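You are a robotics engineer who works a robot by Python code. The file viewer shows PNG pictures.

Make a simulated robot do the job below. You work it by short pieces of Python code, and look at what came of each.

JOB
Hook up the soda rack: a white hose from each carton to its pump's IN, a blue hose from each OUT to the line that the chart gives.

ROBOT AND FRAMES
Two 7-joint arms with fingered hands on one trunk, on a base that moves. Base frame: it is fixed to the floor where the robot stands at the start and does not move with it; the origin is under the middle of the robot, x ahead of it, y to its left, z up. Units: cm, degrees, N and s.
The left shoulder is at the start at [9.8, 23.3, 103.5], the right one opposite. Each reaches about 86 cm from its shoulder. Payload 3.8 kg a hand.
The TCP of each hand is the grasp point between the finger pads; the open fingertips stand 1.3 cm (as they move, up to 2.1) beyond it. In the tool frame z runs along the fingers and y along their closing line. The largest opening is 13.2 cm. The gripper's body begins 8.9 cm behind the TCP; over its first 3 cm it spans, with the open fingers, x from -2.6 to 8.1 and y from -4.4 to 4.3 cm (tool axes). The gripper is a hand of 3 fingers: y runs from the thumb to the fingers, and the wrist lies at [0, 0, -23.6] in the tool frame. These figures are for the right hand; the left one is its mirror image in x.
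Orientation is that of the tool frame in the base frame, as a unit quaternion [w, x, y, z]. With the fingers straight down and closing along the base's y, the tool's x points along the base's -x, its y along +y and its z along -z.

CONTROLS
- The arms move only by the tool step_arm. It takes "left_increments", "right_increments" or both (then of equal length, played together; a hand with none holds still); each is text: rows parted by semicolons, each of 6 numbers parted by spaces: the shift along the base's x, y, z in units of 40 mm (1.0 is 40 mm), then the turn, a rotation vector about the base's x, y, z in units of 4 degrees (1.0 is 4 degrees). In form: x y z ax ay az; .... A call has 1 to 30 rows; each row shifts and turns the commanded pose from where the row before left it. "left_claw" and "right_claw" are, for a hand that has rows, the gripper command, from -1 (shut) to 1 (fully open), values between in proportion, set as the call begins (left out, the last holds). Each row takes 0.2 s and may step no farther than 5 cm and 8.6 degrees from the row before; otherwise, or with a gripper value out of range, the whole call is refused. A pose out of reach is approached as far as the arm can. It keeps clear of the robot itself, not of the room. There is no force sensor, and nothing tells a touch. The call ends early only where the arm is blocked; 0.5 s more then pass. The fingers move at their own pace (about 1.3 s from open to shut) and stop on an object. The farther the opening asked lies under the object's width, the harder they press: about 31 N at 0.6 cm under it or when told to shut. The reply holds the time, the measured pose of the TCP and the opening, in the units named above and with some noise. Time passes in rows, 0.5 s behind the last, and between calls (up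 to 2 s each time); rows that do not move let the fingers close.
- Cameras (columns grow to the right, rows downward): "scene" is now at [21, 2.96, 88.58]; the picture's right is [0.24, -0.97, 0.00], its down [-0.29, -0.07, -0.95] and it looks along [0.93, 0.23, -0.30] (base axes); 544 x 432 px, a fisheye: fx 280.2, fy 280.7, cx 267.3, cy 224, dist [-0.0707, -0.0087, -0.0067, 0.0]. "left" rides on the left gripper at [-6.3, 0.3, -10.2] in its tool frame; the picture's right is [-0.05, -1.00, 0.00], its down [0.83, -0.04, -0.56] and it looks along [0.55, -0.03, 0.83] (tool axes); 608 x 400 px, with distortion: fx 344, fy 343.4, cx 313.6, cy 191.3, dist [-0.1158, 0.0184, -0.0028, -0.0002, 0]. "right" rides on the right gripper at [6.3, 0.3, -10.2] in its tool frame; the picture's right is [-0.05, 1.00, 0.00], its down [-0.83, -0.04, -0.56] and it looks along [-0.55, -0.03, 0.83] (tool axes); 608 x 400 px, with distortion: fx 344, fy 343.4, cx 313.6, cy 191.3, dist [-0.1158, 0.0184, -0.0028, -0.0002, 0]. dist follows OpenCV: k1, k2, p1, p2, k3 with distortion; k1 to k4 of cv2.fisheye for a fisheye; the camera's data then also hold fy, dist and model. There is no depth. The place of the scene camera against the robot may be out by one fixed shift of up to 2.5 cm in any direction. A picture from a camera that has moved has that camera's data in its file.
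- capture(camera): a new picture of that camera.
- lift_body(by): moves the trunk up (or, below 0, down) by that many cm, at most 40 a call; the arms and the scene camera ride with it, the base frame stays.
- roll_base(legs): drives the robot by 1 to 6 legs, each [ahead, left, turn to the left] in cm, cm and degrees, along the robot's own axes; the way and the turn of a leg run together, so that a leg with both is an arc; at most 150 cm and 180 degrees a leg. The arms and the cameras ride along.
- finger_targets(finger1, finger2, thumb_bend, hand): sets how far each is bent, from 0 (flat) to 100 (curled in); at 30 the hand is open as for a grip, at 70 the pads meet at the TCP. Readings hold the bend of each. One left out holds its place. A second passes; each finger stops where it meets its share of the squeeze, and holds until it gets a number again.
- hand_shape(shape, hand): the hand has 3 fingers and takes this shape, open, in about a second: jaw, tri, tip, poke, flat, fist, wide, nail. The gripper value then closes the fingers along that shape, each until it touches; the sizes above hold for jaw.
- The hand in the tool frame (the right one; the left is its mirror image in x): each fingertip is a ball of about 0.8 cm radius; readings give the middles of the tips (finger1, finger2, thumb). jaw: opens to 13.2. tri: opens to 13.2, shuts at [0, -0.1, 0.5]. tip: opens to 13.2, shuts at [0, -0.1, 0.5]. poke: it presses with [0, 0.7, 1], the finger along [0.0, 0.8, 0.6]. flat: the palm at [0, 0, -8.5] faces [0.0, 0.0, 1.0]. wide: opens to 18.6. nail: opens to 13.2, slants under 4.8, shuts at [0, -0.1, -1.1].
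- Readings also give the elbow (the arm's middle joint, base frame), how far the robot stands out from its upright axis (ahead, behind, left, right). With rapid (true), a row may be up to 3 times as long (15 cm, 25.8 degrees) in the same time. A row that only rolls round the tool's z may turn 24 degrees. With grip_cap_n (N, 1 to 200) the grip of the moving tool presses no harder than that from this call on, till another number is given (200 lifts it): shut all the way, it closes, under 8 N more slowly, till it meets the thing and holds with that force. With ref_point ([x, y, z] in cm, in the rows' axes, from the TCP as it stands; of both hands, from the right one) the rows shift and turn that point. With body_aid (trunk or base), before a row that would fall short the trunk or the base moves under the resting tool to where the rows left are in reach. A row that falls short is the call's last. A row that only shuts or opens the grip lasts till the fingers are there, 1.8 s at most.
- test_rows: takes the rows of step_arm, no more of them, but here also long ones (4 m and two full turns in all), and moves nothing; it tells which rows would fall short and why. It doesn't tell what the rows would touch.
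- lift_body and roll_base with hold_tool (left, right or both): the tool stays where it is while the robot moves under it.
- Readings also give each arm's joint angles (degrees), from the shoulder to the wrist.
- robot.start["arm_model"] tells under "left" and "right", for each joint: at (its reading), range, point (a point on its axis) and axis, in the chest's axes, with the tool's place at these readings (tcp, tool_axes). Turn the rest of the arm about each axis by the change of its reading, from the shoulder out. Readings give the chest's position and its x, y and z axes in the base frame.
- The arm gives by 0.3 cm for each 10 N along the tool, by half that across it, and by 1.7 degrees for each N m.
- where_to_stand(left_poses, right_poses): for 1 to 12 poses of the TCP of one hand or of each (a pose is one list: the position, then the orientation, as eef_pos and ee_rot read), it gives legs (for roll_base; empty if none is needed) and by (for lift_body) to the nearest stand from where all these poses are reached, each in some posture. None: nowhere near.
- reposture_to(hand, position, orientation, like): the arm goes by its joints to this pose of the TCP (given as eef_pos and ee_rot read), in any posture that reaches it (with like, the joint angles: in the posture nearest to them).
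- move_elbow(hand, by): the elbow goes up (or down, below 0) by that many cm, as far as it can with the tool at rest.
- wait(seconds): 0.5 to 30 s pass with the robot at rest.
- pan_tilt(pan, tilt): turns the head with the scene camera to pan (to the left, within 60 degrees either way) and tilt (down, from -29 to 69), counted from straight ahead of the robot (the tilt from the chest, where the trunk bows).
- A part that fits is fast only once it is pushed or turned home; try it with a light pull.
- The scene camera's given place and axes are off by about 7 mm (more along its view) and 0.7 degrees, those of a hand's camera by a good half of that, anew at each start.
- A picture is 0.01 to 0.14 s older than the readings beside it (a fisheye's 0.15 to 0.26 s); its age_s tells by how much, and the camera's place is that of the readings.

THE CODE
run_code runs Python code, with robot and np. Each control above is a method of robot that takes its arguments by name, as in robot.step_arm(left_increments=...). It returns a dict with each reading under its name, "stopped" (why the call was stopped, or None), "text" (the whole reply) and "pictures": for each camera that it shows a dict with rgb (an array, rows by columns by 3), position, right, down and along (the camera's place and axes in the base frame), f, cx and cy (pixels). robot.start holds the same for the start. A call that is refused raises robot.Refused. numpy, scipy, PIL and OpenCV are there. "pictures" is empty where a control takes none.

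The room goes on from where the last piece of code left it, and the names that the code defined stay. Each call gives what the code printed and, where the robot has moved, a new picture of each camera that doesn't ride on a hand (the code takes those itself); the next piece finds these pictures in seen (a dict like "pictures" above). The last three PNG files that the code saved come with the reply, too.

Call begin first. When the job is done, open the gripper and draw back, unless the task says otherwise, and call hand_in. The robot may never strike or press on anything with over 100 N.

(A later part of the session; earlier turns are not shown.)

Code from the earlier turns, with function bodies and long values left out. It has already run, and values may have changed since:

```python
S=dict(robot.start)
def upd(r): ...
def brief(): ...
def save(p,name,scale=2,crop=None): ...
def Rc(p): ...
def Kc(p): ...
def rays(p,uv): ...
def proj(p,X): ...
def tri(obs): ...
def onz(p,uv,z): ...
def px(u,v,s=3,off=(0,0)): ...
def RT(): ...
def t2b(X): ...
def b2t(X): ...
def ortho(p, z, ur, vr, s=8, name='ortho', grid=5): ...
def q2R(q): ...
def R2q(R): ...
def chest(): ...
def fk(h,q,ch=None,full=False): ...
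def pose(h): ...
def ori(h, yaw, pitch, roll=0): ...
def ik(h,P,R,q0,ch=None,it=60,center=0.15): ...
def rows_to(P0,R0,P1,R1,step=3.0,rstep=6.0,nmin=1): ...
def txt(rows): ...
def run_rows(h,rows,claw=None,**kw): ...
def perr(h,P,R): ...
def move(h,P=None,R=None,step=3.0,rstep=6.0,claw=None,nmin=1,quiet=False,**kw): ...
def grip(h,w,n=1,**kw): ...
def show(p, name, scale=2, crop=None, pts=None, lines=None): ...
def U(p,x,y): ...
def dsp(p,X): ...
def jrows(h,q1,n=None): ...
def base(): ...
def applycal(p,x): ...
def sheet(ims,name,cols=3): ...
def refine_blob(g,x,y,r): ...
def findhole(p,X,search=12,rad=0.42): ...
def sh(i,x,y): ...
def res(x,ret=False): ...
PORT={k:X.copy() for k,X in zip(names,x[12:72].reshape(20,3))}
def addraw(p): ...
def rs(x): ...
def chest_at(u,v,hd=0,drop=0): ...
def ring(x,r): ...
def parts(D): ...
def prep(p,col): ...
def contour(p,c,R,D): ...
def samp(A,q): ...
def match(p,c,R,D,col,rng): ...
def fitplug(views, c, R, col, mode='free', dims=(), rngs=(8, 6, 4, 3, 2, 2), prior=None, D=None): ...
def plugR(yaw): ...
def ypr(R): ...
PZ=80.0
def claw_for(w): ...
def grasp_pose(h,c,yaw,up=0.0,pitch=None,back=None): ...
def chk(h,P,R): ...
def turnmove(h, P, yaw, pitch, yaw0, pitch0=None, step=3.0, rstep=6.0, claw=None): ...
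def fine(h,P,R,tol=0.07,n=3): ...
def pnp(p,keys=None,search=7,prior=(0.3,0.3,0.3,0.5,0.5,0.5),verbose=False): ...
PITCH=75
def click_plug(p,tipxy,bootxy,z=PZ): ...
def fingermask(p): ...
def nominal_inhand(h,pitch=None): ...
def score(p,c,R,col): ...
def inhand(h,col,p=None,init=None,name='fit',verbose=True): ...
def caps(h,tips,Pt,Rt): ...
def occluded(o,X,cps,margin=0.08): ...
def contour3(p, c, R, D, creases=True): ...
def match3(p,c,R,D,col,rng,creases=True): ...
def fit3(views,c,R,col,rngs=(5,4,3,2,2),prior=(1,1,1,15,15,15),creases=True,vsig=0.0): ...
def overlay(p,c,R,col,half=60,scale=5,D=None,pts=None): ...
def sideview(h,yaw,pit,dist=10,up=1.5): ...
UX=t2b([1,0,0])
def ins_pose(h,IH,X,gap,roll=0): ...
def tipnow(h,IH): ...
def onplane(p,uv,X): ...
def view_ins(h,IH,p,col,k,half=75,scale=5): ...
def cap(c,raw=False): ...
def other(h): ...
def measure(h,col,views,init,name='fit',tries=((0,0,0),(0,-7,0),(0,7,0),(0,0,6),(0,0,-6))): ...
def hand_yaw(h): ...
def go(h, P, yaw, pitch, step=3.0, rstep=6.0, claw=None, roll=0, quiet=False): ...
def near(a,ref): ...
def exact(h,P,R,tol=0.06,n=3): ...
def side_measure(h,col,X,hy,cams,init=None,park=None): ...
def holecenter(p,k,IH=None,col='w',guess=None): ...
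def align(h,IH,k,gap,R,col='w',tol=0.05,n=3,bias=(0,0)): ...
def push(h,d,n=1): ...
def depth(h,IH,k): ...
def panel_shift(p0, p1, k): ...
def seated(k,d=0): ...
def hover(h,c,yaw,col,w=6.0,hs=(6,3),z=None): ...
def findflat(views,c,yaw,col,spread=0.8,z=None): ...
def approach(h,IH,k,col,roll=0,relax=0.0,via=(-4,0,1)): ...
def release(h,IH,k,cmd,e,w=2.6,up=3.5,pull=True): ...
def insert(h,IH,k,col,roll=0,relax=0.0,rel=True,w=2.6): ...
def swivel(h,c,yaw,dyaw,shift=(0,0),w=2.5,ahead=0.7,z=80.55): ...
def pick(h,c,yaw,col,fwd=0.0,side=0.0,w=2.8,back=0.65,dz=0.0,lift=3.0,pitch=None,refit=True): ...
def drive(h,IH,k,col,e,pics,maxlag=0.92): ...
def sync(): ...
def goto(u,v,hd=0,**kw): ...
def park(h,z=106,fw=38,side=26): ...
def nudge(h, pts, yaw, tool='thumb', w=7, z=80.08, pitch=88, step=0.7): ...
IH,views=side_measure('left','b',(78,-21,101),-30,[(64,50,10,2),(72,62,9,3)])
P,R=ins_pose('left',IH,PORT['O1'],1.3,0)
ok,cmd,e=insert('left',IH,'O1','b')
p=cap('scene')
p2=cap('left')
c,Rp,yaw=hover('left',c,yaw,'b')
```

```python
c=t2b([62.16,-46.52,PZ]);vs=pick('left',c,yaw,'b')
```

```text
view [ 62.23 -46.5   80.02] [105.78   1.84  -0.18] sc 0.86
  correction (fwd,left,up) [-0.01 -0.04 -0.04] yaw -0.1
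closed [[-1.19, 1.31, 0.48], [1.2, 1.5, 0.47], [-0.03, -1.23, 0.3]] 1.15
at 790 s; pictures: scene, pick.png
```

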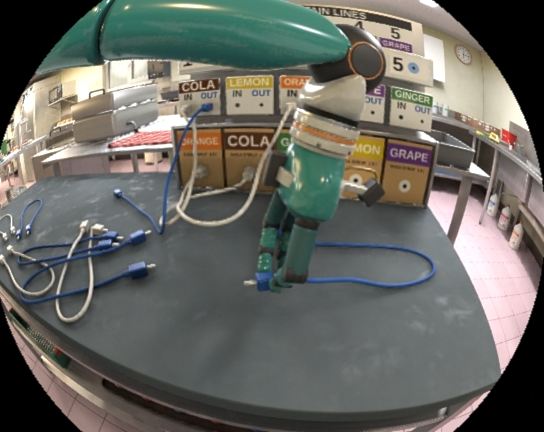

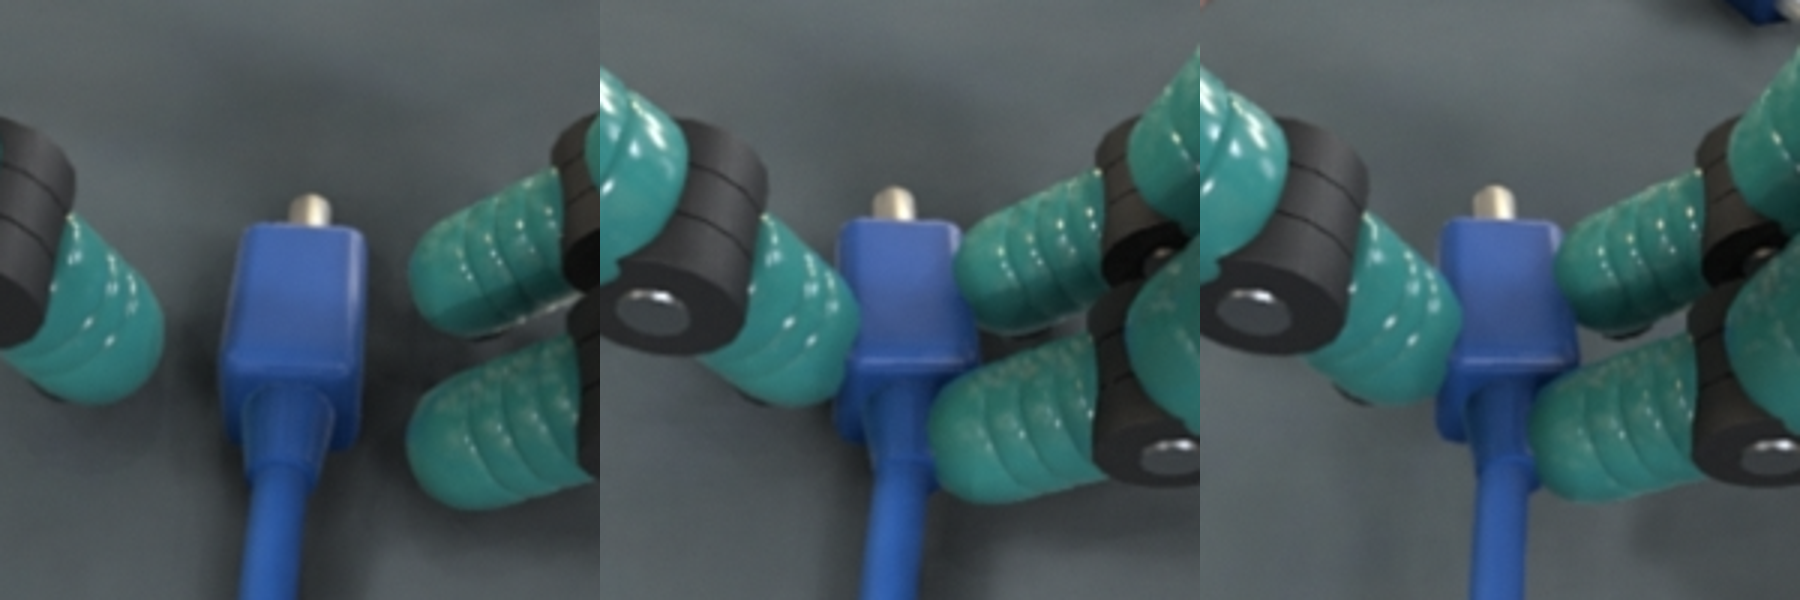

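```python
go('left',t2b([63,-50,92]),80,70,step=1.5,quiet=True)
go('left',t2b([66,-54,108]),40,55,step=1.5,quiet=True)
go('left',t2b([68,-50,125]),10,42,step=1.5,quiet=True)
go('left',t2b([67,-44,139]),-5,33,step=1.5)
upd(robot.pan_tilt(pan=10,tilt=20));upd(robot.wait(seconds=1))
p=cap('scene'); show(p,'s',2)
```

```text
left at [ 67.08 -44.24 138.84] err [ 0.08 -0.24 -0.16] q [131.9, 58.7, -70.4, 98.4, 79.1, -85.8, -24.0]
at 804 s; pictures: scene, s.png
```

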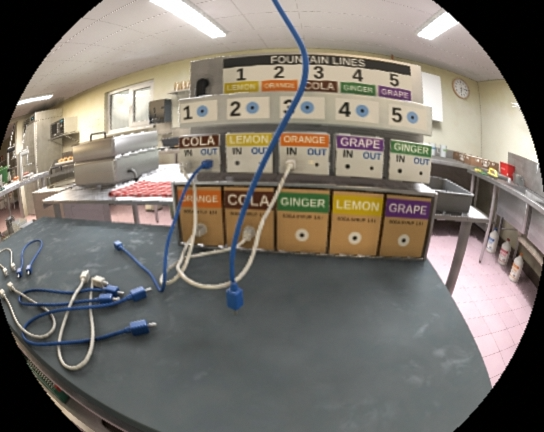

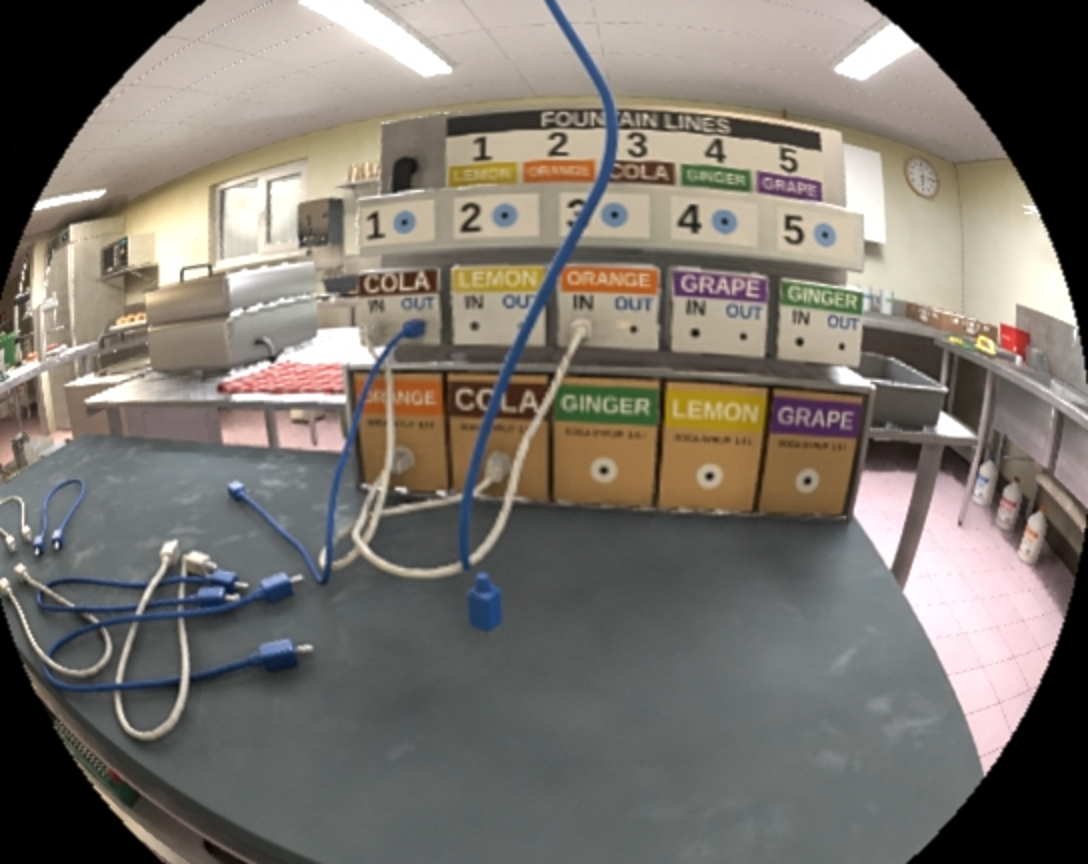

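```python
go('left',t2b([64,-36,136]),-5,33,step=0.8,quiet=True);upd(robot.wait(seconds=2))
go('left',t2b([64,-37,131]),-5,33,step=0.8,quiet=True)
go('left',t2b([64,-45,124]),-5,36,step=0.8,quiet=True);p1=cap('scene')
go('left',t2b([69,-49,115]),-10,45,step=1.0,quiet=True);p2=cap('scene')
go('left',t2b([76,-42,105]),-25,65,step=1.2)
p=cap('scene'); sheet([show(q,None,1.2) for q in (p1,p2,p)],'s',3)
```

```text
left at [ 76.11 -41.89 104.99] err [ 0.11  0.11 -0.01] q [102.5, 52.1, -79.3, 85.0, 88.8, -67.3, -57.9]
at 822 s; pictures: scene, s.png
```

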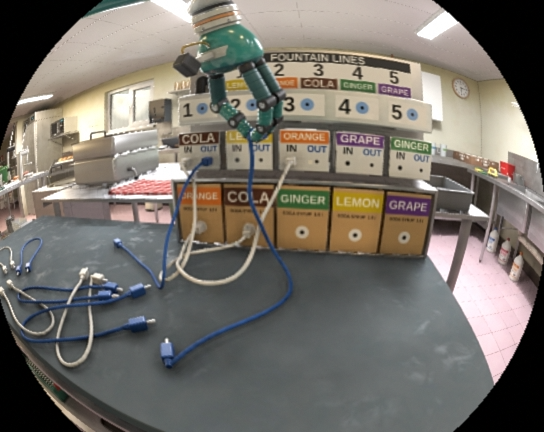

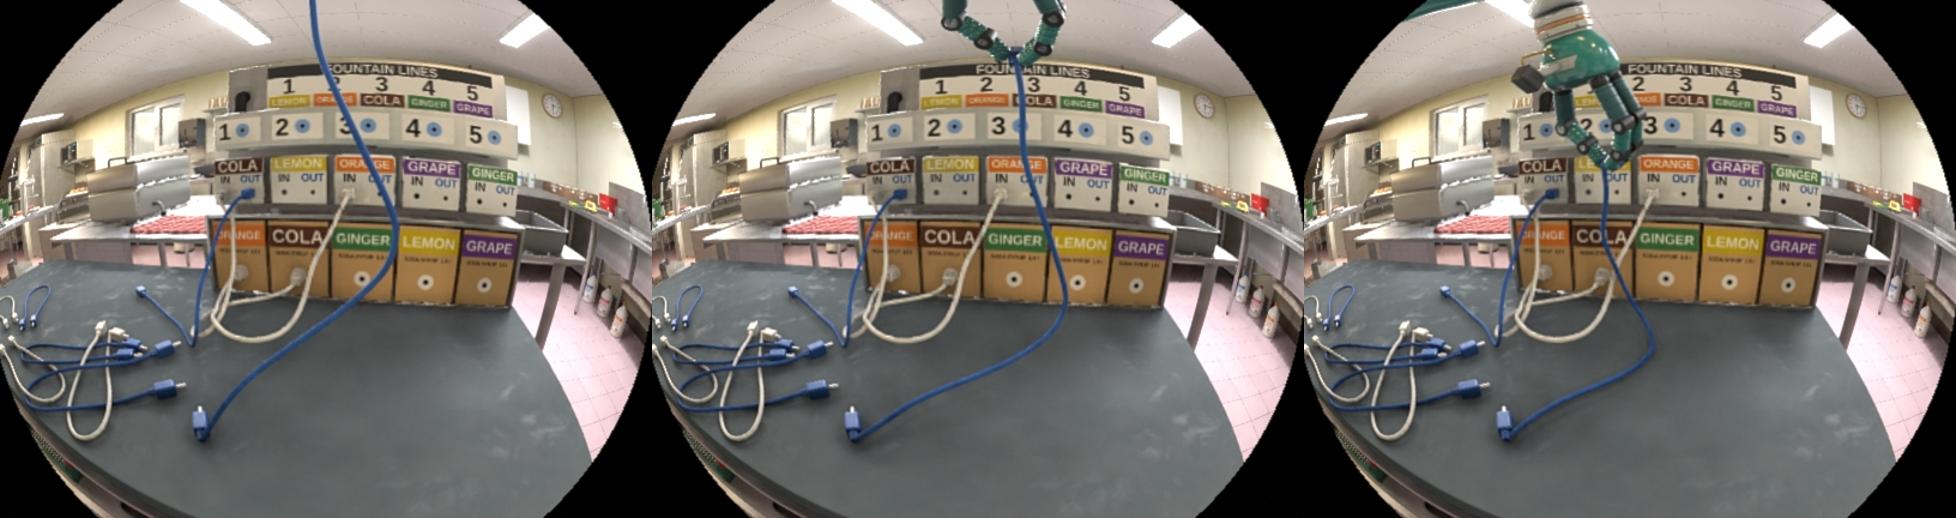

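```python
goto(19.3,-54,-22,hold_tool='left')
go('left',t2b([80,-55,110]),-30,62,step=1.2,quiet=True);p1=cap('scene')
IH,views=side_measure('left','b',(78,-47,102),-30,[(64,50,10,2),(72,62,9,3)])
show(p1,'s',1.5)
```

```text
base [ 19.09 -53.95 -22.  ] None
  sc 0.73 c [0.68 0.08 1.06] tip [ 3.38 -0.26  1.69] ypr [ 6.98 -1.86  5.07] off 0.07
  sc 0.72 c [0.68 0.09 1.06] tip [ 3.38 -0.25  1.69] ypr [ 6.99 -1.85  4.98] off 0.06
  sc 0.72 c [0.68 0.08 1.06] tip [ 3.38 -0.26  1.69] ypr [ 6.98 -1.76  4.74] off 0.06
at 840 s; pictures: scene, fit.png, s.png
```

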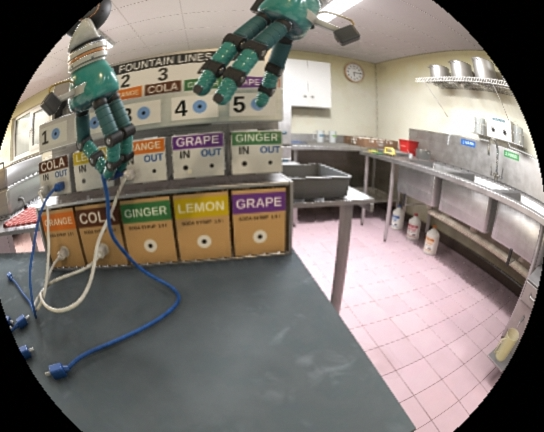

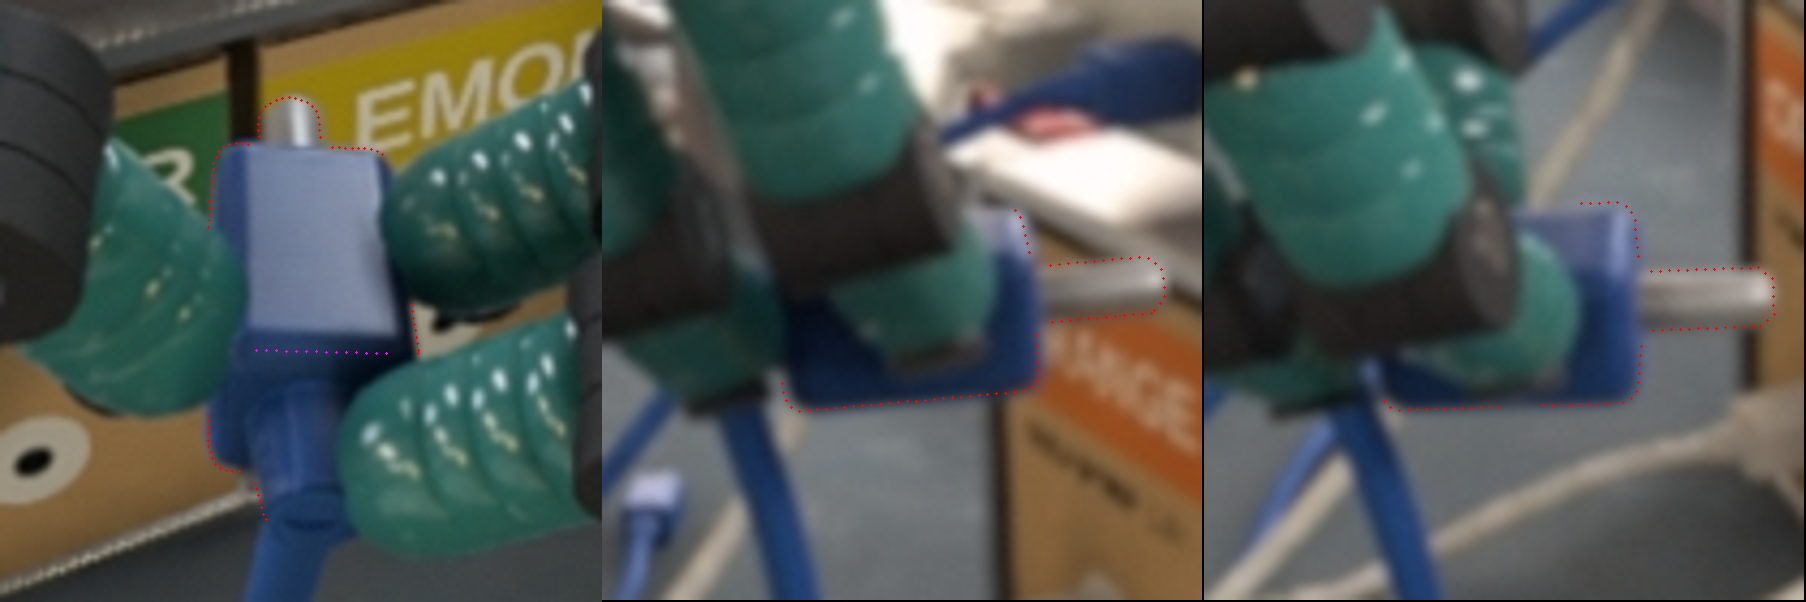

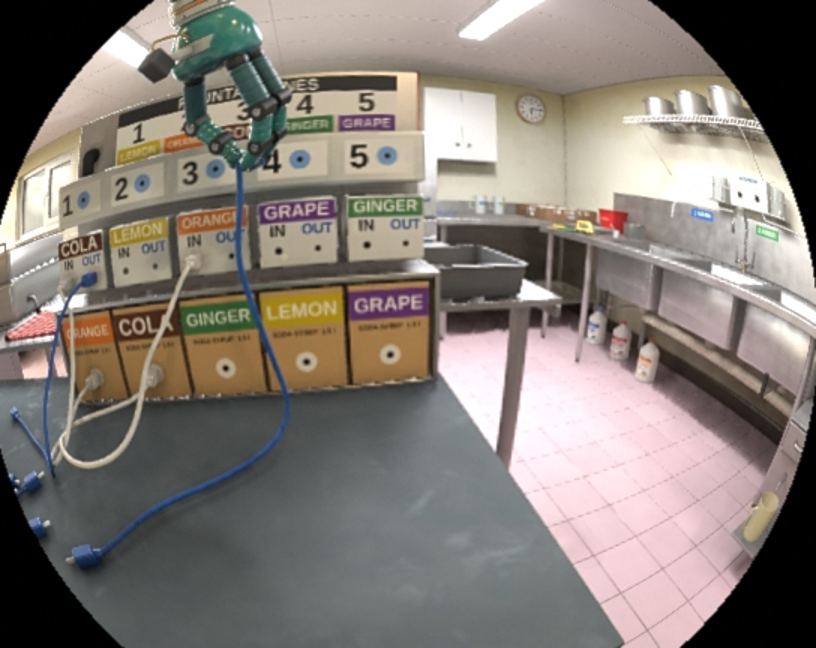

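```python
park('right')
go('left',t2b([80,-40,103]),-10,PITCH,step=1.5,quiet=True)
P,R=ins_pose('left',IH,PORT['O2'],1.3,0);print(b2t(P),chk('left',P,R),chk('left',P+3.3*UX,R))
ok,cmd,e=insert('left',IH,'O2','b');print(ok,cmd,e)
```

```text
[ 89.62 -39.08  99.31] (array([ 89.,  70., -78.,  72.,  91., -76., -53.]), 0.0, 39) (array([ 90.,  64., -77.,  58.,  92., -77., -61.]), 0.0, 38)
  gap 1.46  dv -0.01 dz 0.07 | hole off [ 0.04 -0.04] r 0.36 con 79 n 45
  gap 0.57  dv -0.06 dz -0.06 | hole off [-0.   -0.11] r 0.36 con 75 n 30
  gap 0.57  dv 0.04 dz 0.03 | hole off [0.01 0.04] r 0.37 con 75 n 25
  cmd 0.10 [ 0.12  0.03 -0.03]
  cmd 0.50 [ 0.36 -0.02 -0.01]
  cmd 0.80 [ 0.67 -0.   -0.02]
  cmd 1.10 [ 0.8  -0.02 -0.03]
  cmd 1.40 [ 1.03  0.05 -0.02]
  cmd 1.70 [ 1.39  0.   -0.01]
  cmd 2.00 [ 1.47 -0.07  0.01]
  cmd 2.30 [ 1.52 -0.05 -0.02]
  after light pull [1.43 0.05 0.  ]
True 2.3 [ 1.52 -0.05 -0.02]
at 858 s; pictures: scene, ins.png
```

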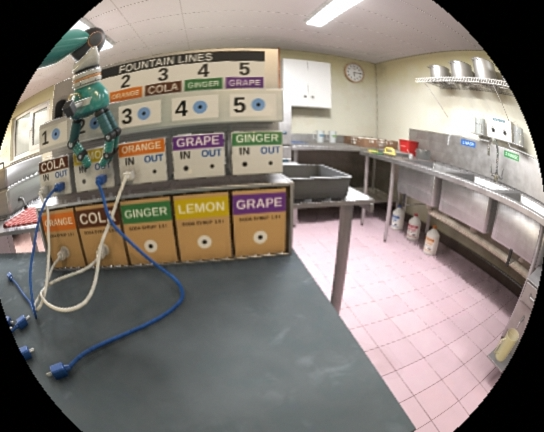

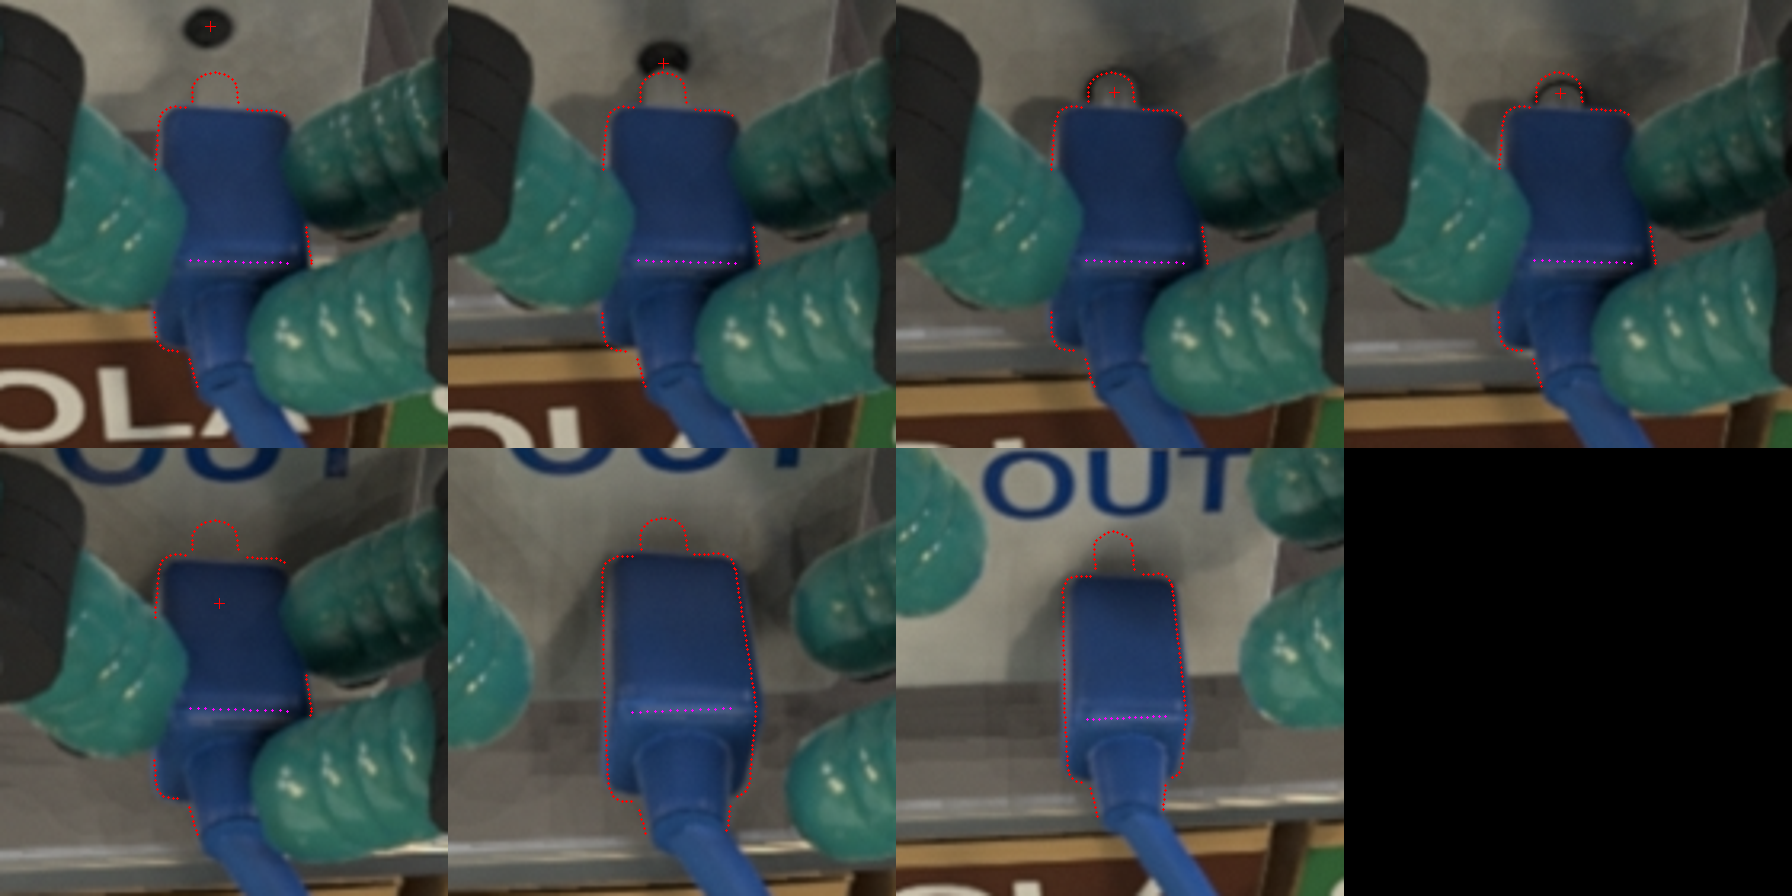

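```python
go('left',t2b([78,-39,109]),0,PITCH,step=2,quiet=True)
park('left')
goto(12,-15,0);goto(14,18,0);print(base())
upd(robot.pan_tilt(pan=0,tilt=35))
p=cap('scene');ortho(p,80,(47,97),(-30,62),14,'o')
```

```text
base [ 12.35 -14.77  -0.1 ] None
base [14.06 18.39  0.  ] None
[14.06 18.39  0.  ]
at 872 s; pictures: scene, o.png
```

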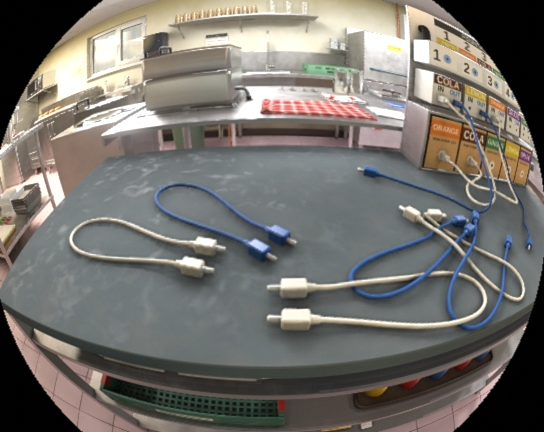

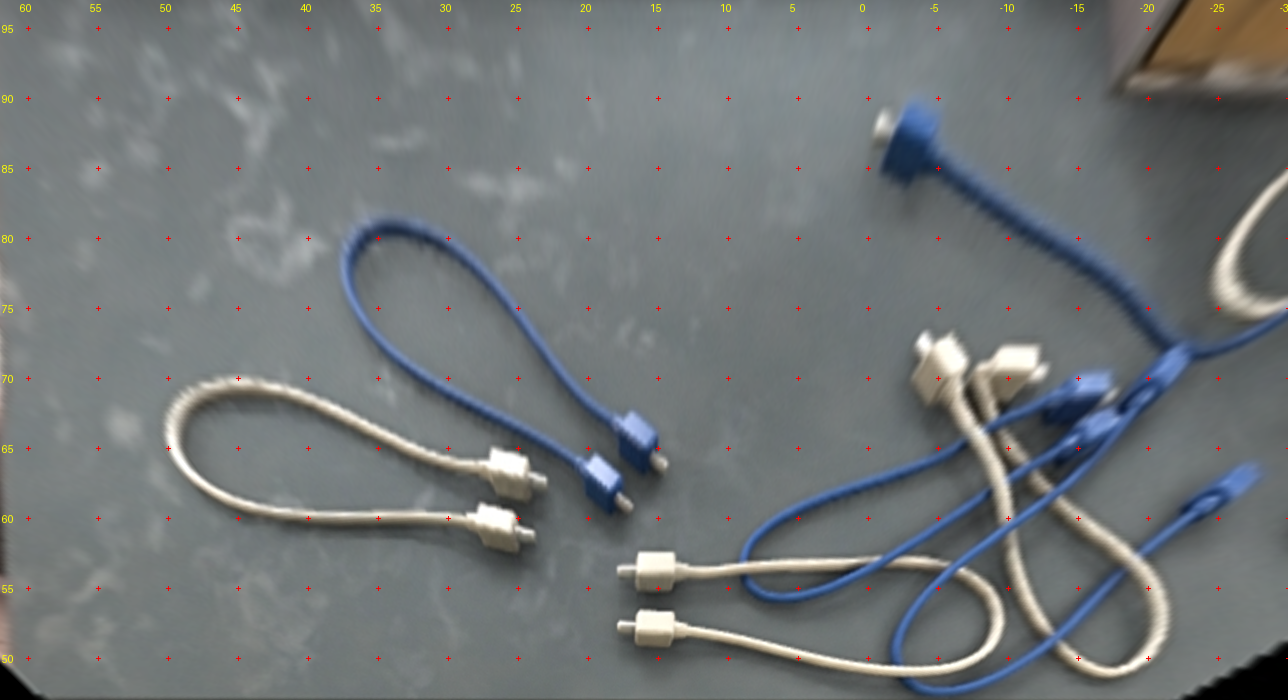

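```python
c=t2b([59.5,26.4,PZ]);yaw=-101
for up in (6,3,0): print(chk('left',*grasp_pose('left',c,yaw,up)))
c,Rp,yaw=hover('left',c,yaw,'w');print(b2t(c),yaw)
p=cap('left');show(p,'l',2)
```

```text
(array([  83.,   51.,  -80.,   97.,   95.,  -66., -131.]), 0.0, 41)
(array([  81.,   50.,  -82.,   95.,   93.,  -63., -131.]), 0.0, 41)
(array([  79.,   48.,  -84.,   93.,   91.,  -60., -133.]), 0.0, 39)
  view [60.53 26.94 80.  ] [-103.71    0.02   -1.63] sc 0.92
  view [60.63 26.91 80.  ] [-103.81    0.07   -1.26] sc 0.88
q [82.7, 49.6, -83.6, 94.8, 94.3, -62.1, -131.9]
[60.58 26.93 80.  ] -103.75792811766343
at 878 s; pictures: scene, fit.png, l.png
```

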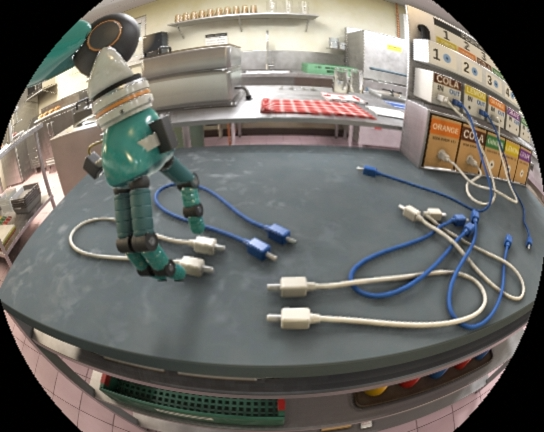

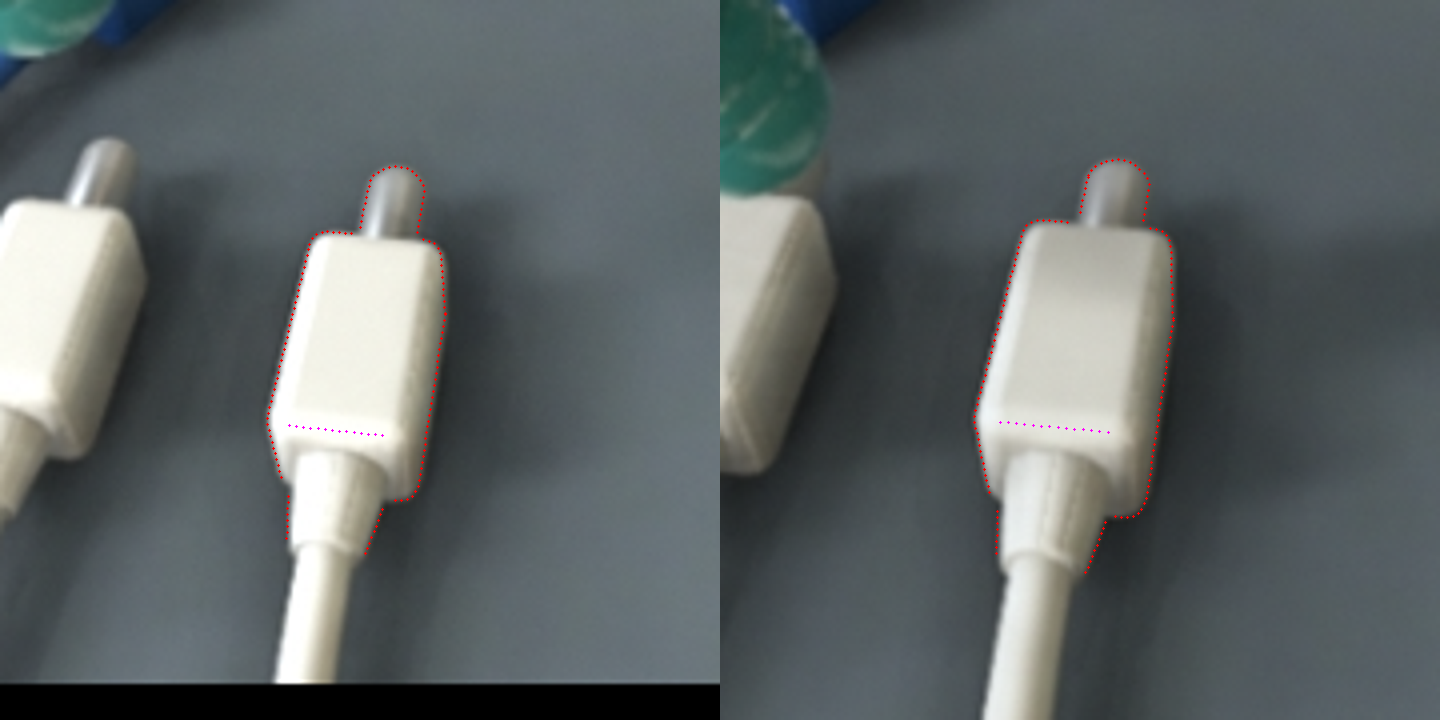

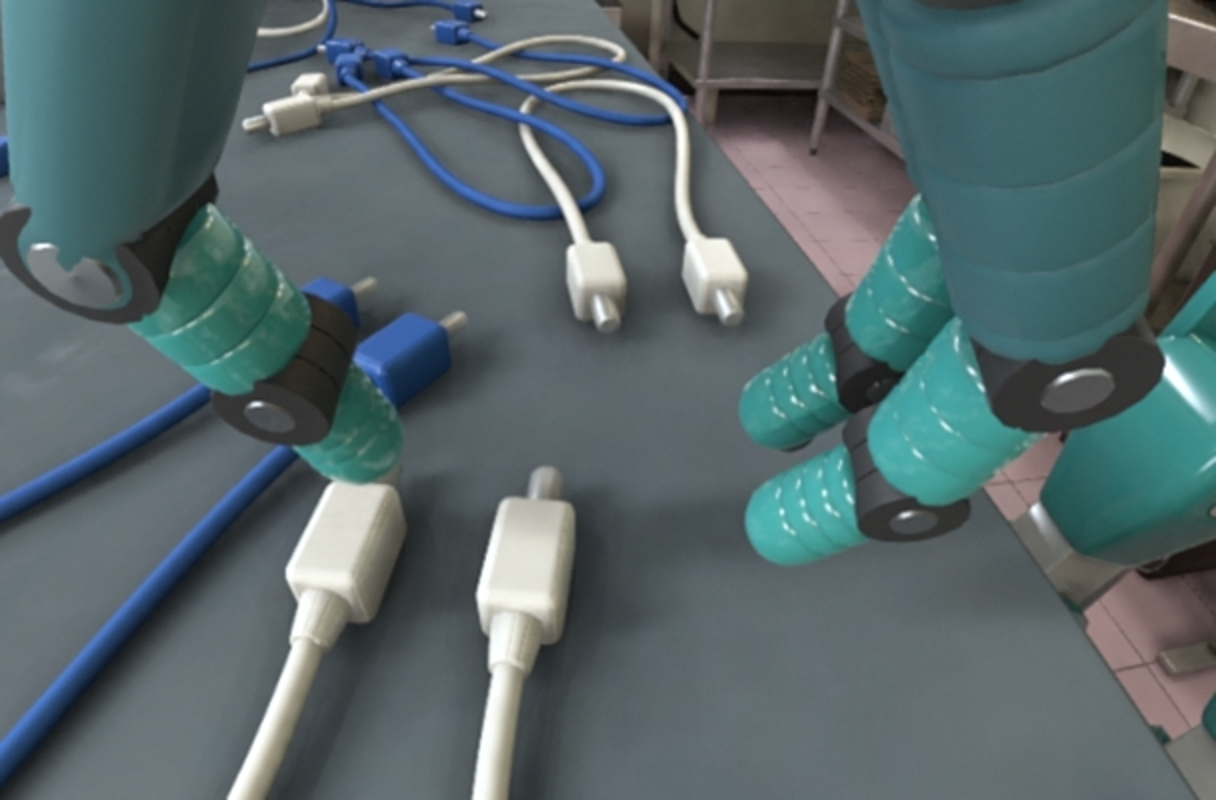

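```python
c2,y2=click_plug(p,(392,470),(313,645))
cA=b2t(c);d=np.array([np.cos(np.radians(yaw+90)),np.sin(np.radians(yaw+90))]);f=np.array([np.cos(np.radians(yaw)),np.sin(np.radians(yaw))])
print('sep',(b2t(c2)-cA)[:2]@d,(b2t(c2)-cA)[:2]@f)
a=cA[:2]+1.9*d-0.6*f
nudge('left',[a,a+2.6*d],yaw,w=10)
c,Rp,yaw=hover('left',c,yaw,'w');print(b2t(c),yaw)
```

```text
click [64.42 26.32 80.  ] -104.9 len 4.78
sep 3.8672108781275516 -0.3203959401879531
  view [60.51 26.85 80.  ] [-104.28    0.04   -3.12] sc 0.88
  view [60.52 26.94 80.  ] [-104.03    0.11   -2.12] sc 0.78
q [82.6, 49.0, -83.3, 91.5, 96.0, -62.8, -137.4]
[60.51 26.9  80.  ] -104.15456381709697
at 887 s; pictures: scene, nudge.png, fit.png
```

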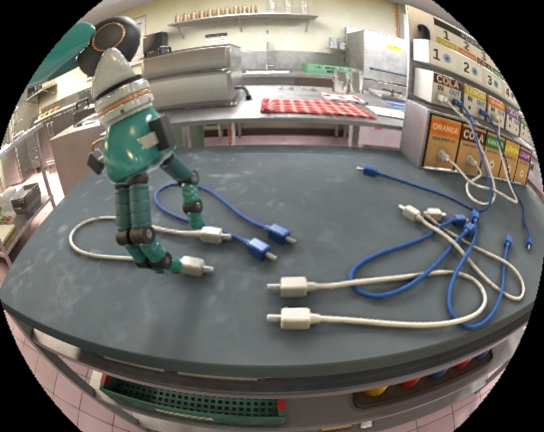

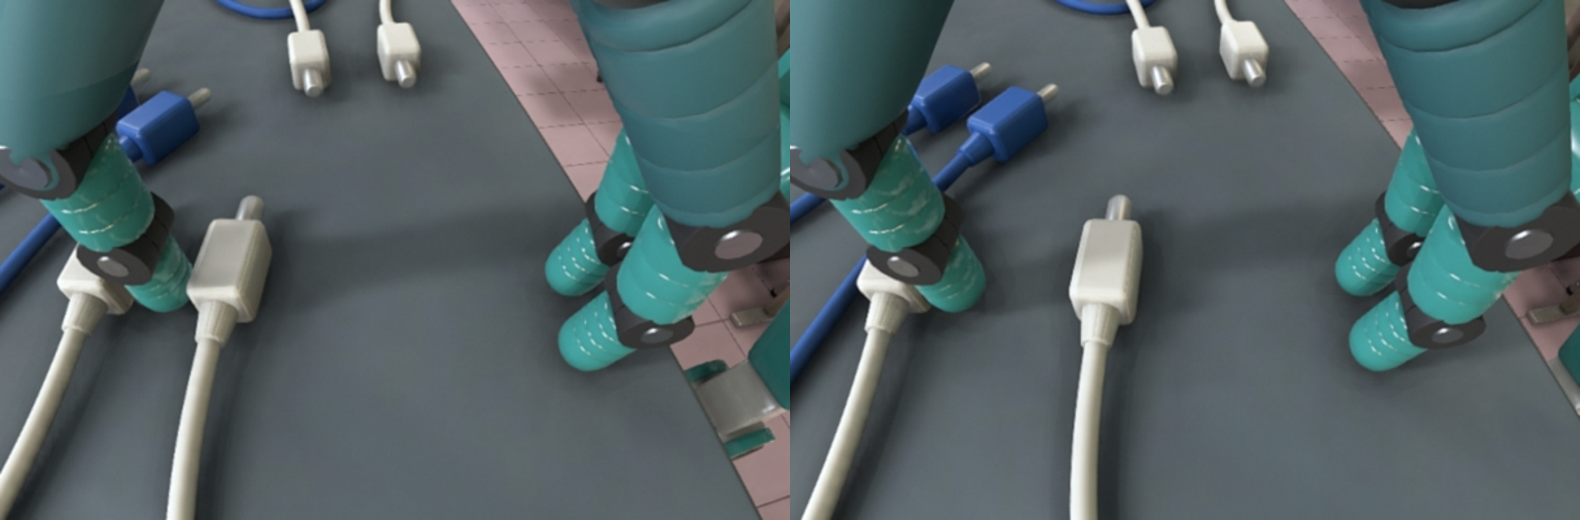

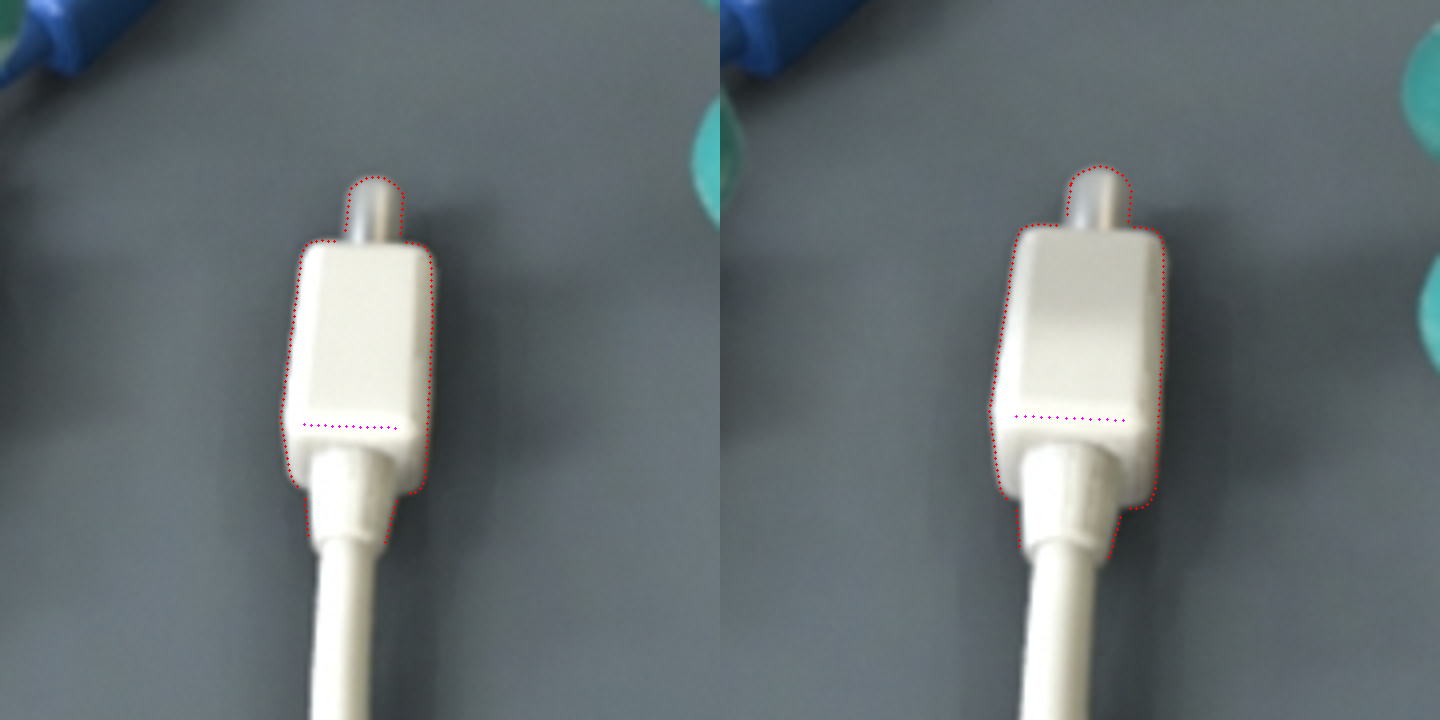

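```python
vs=pick('left',c,yaw,'w')
print(S['left_gripper_width'])
```

```text
view [60.65 26.9  80.05] [-103.36    0.27    0.84] sc 0.83
  correction (fwd,left,up) [ 0.06  0.03 -0.06] yaw 0.8
closed [[-1.21, 0.98, 0.51], [1.14, 1.3, 0.51], [-0.02, -1.38, 0.33]] 1.16
1.16
at 893 s; pictures: scene, pick.png
```

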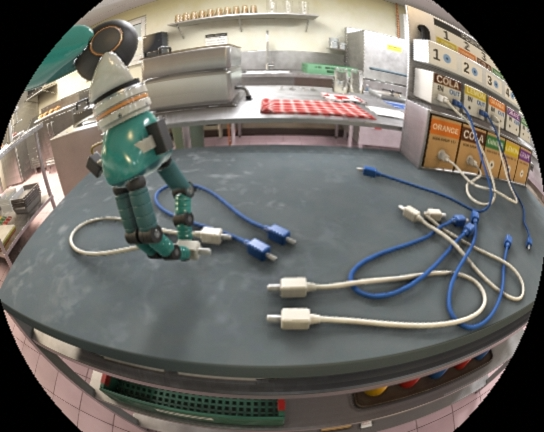

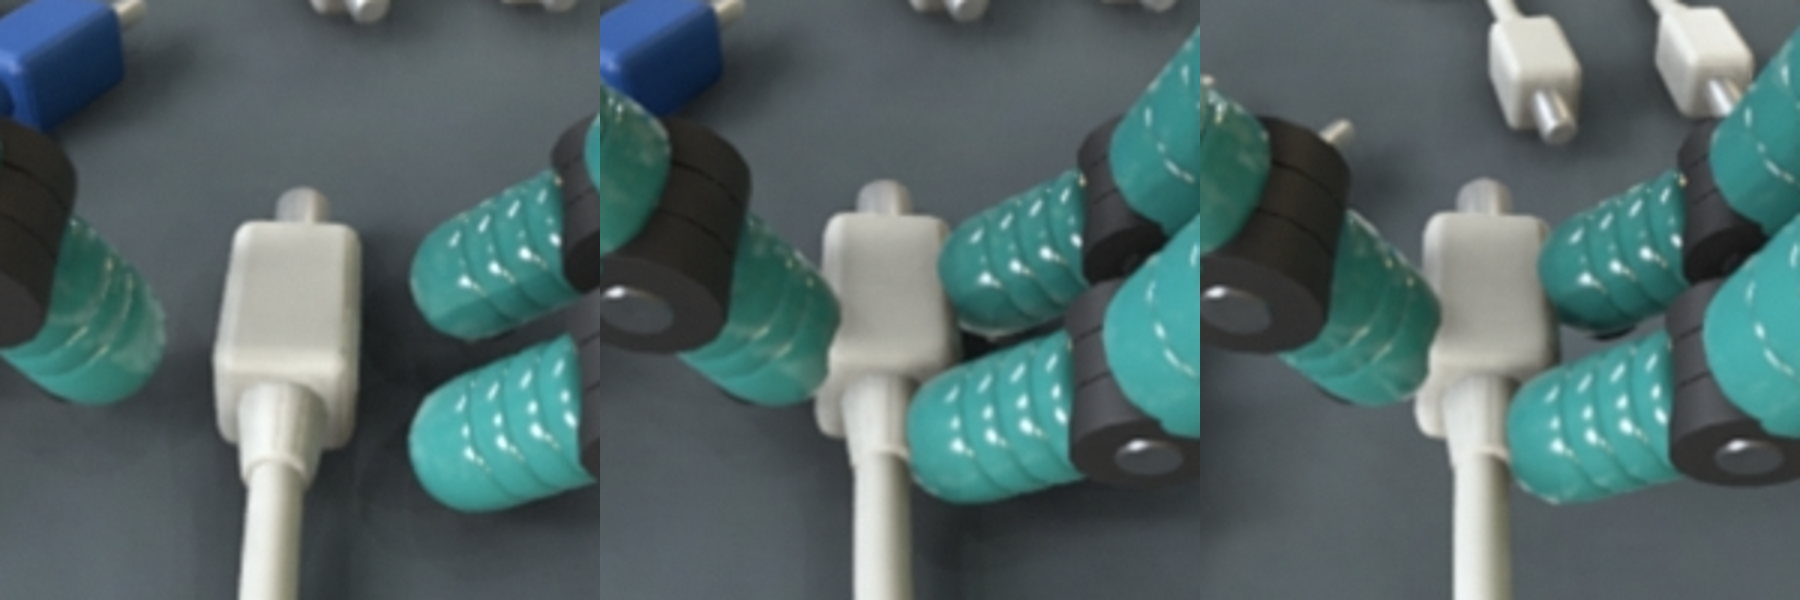

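```python
go('left',t2b([61,30,93]),-90,70,step=1.5,quiet=True)
go('left',t2b([64,32,108]),-55,55,step=1.5,quiet=True)
go('left',t2b([67,32,125]),-25,42,step=1.5,quiet=True)
go('left',t2b([67,30,141]),-5,33,step=1.5)
upd(robot.pan_tilt(pan=10,tilt=20));upd(robot.wait(seconds=1))
p=cap('scene'); show(p,'s',1.5)
```

```text
left at [ 67.25  29.93 140.97] err [ 0.25 -0.07 -0.03] q [132.7, 62.7, -69.6, 95.2, 80.2, -85.5, -31.0]
at 906 s; pictures: scene, s.png
```

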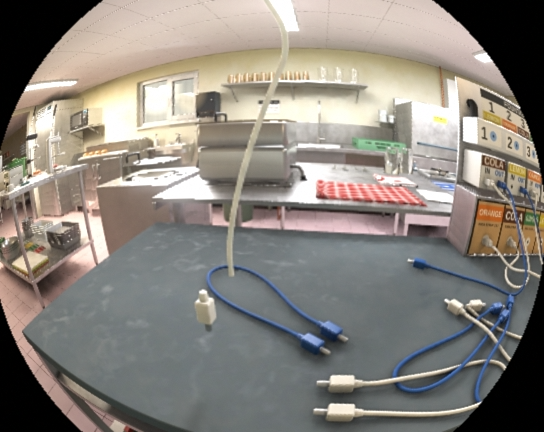

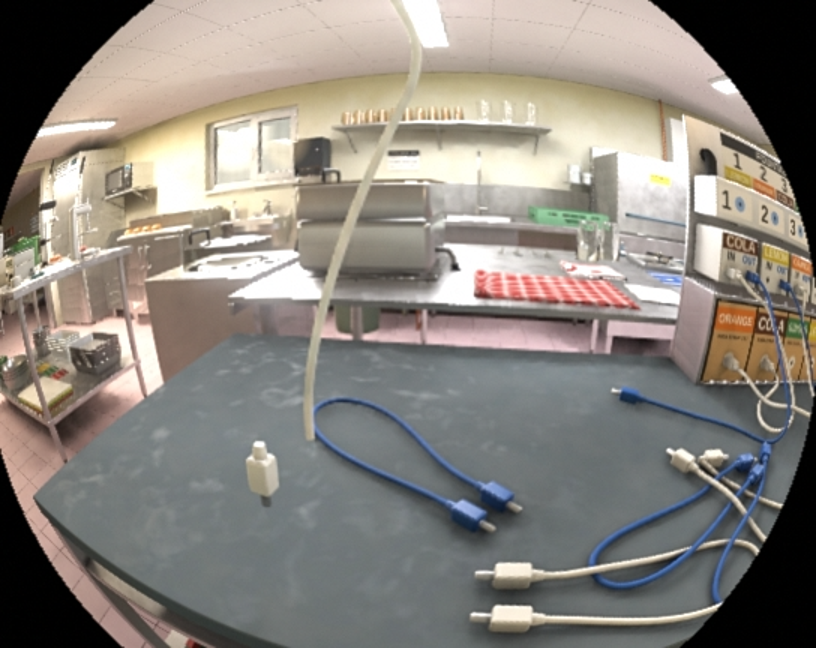

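```python
upd(robot.wait(seconds=2))
goto(10,-20,0);goto(10,-62,0);print(base(),b2t(pose('left')[0]))
upd(robot.wait(seconds=4))
p=cap('scene'); show(p,'s',1.5)
```

```text
base [ 10.12 -20.06  -0.2 ] None
base [  9.66 -61.87  -0.3 ] None
[  9.66 -61.87  -0.3 ] [ 63.17 -50.38 140.67]
at 924 s; pictures: scene, s.png
```

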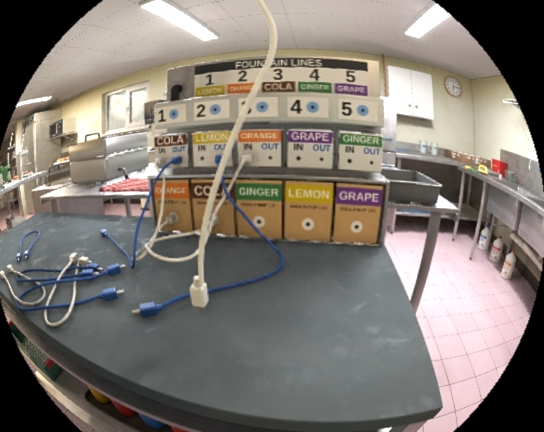

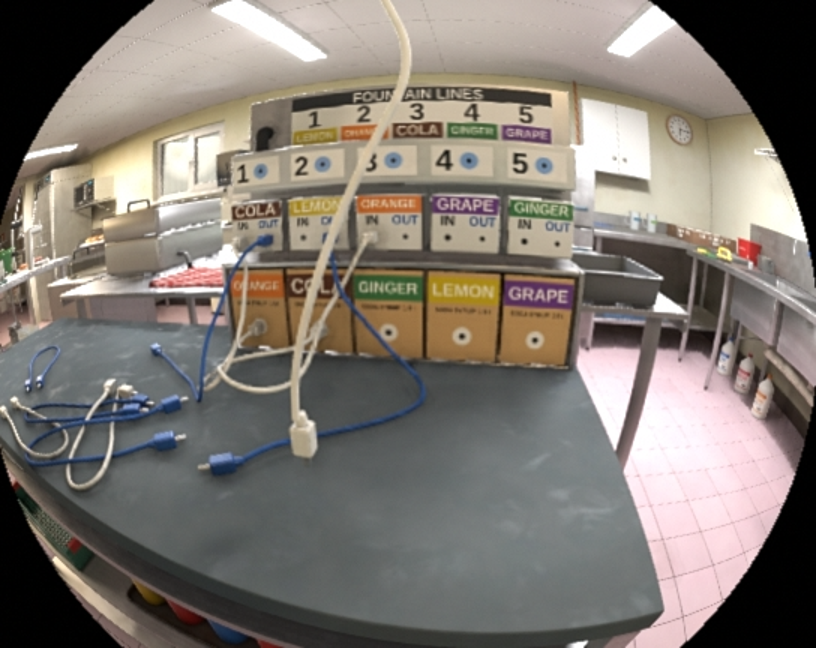

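```python
go('left',t2b([62,-47,136]),-5,33,step=0.8,quiet=True)
go('left',t2b([63,-57,127]),-8,35,step=0.8,quiet=True);p1=cap('scene')
go('left',t2b([67,-64,116]),-15,45,step=1.0,quiet=True);p2=cap('scene')
go('left',t2b([74,-65,104]),-25,62,step=1.2)
p=cap('scene'); sheet([show(q,None,1.2) for q in (p1,p2,p)],'s',3)
```

```text
left at [ 73.86 -64.84 104.13] err [-0.14  0.16  0.13] q [105.0, 30.1, -78.8, 64.8, 84.3, -66.5, -55.0]
at 938 s; pictures: scene, s.png
```

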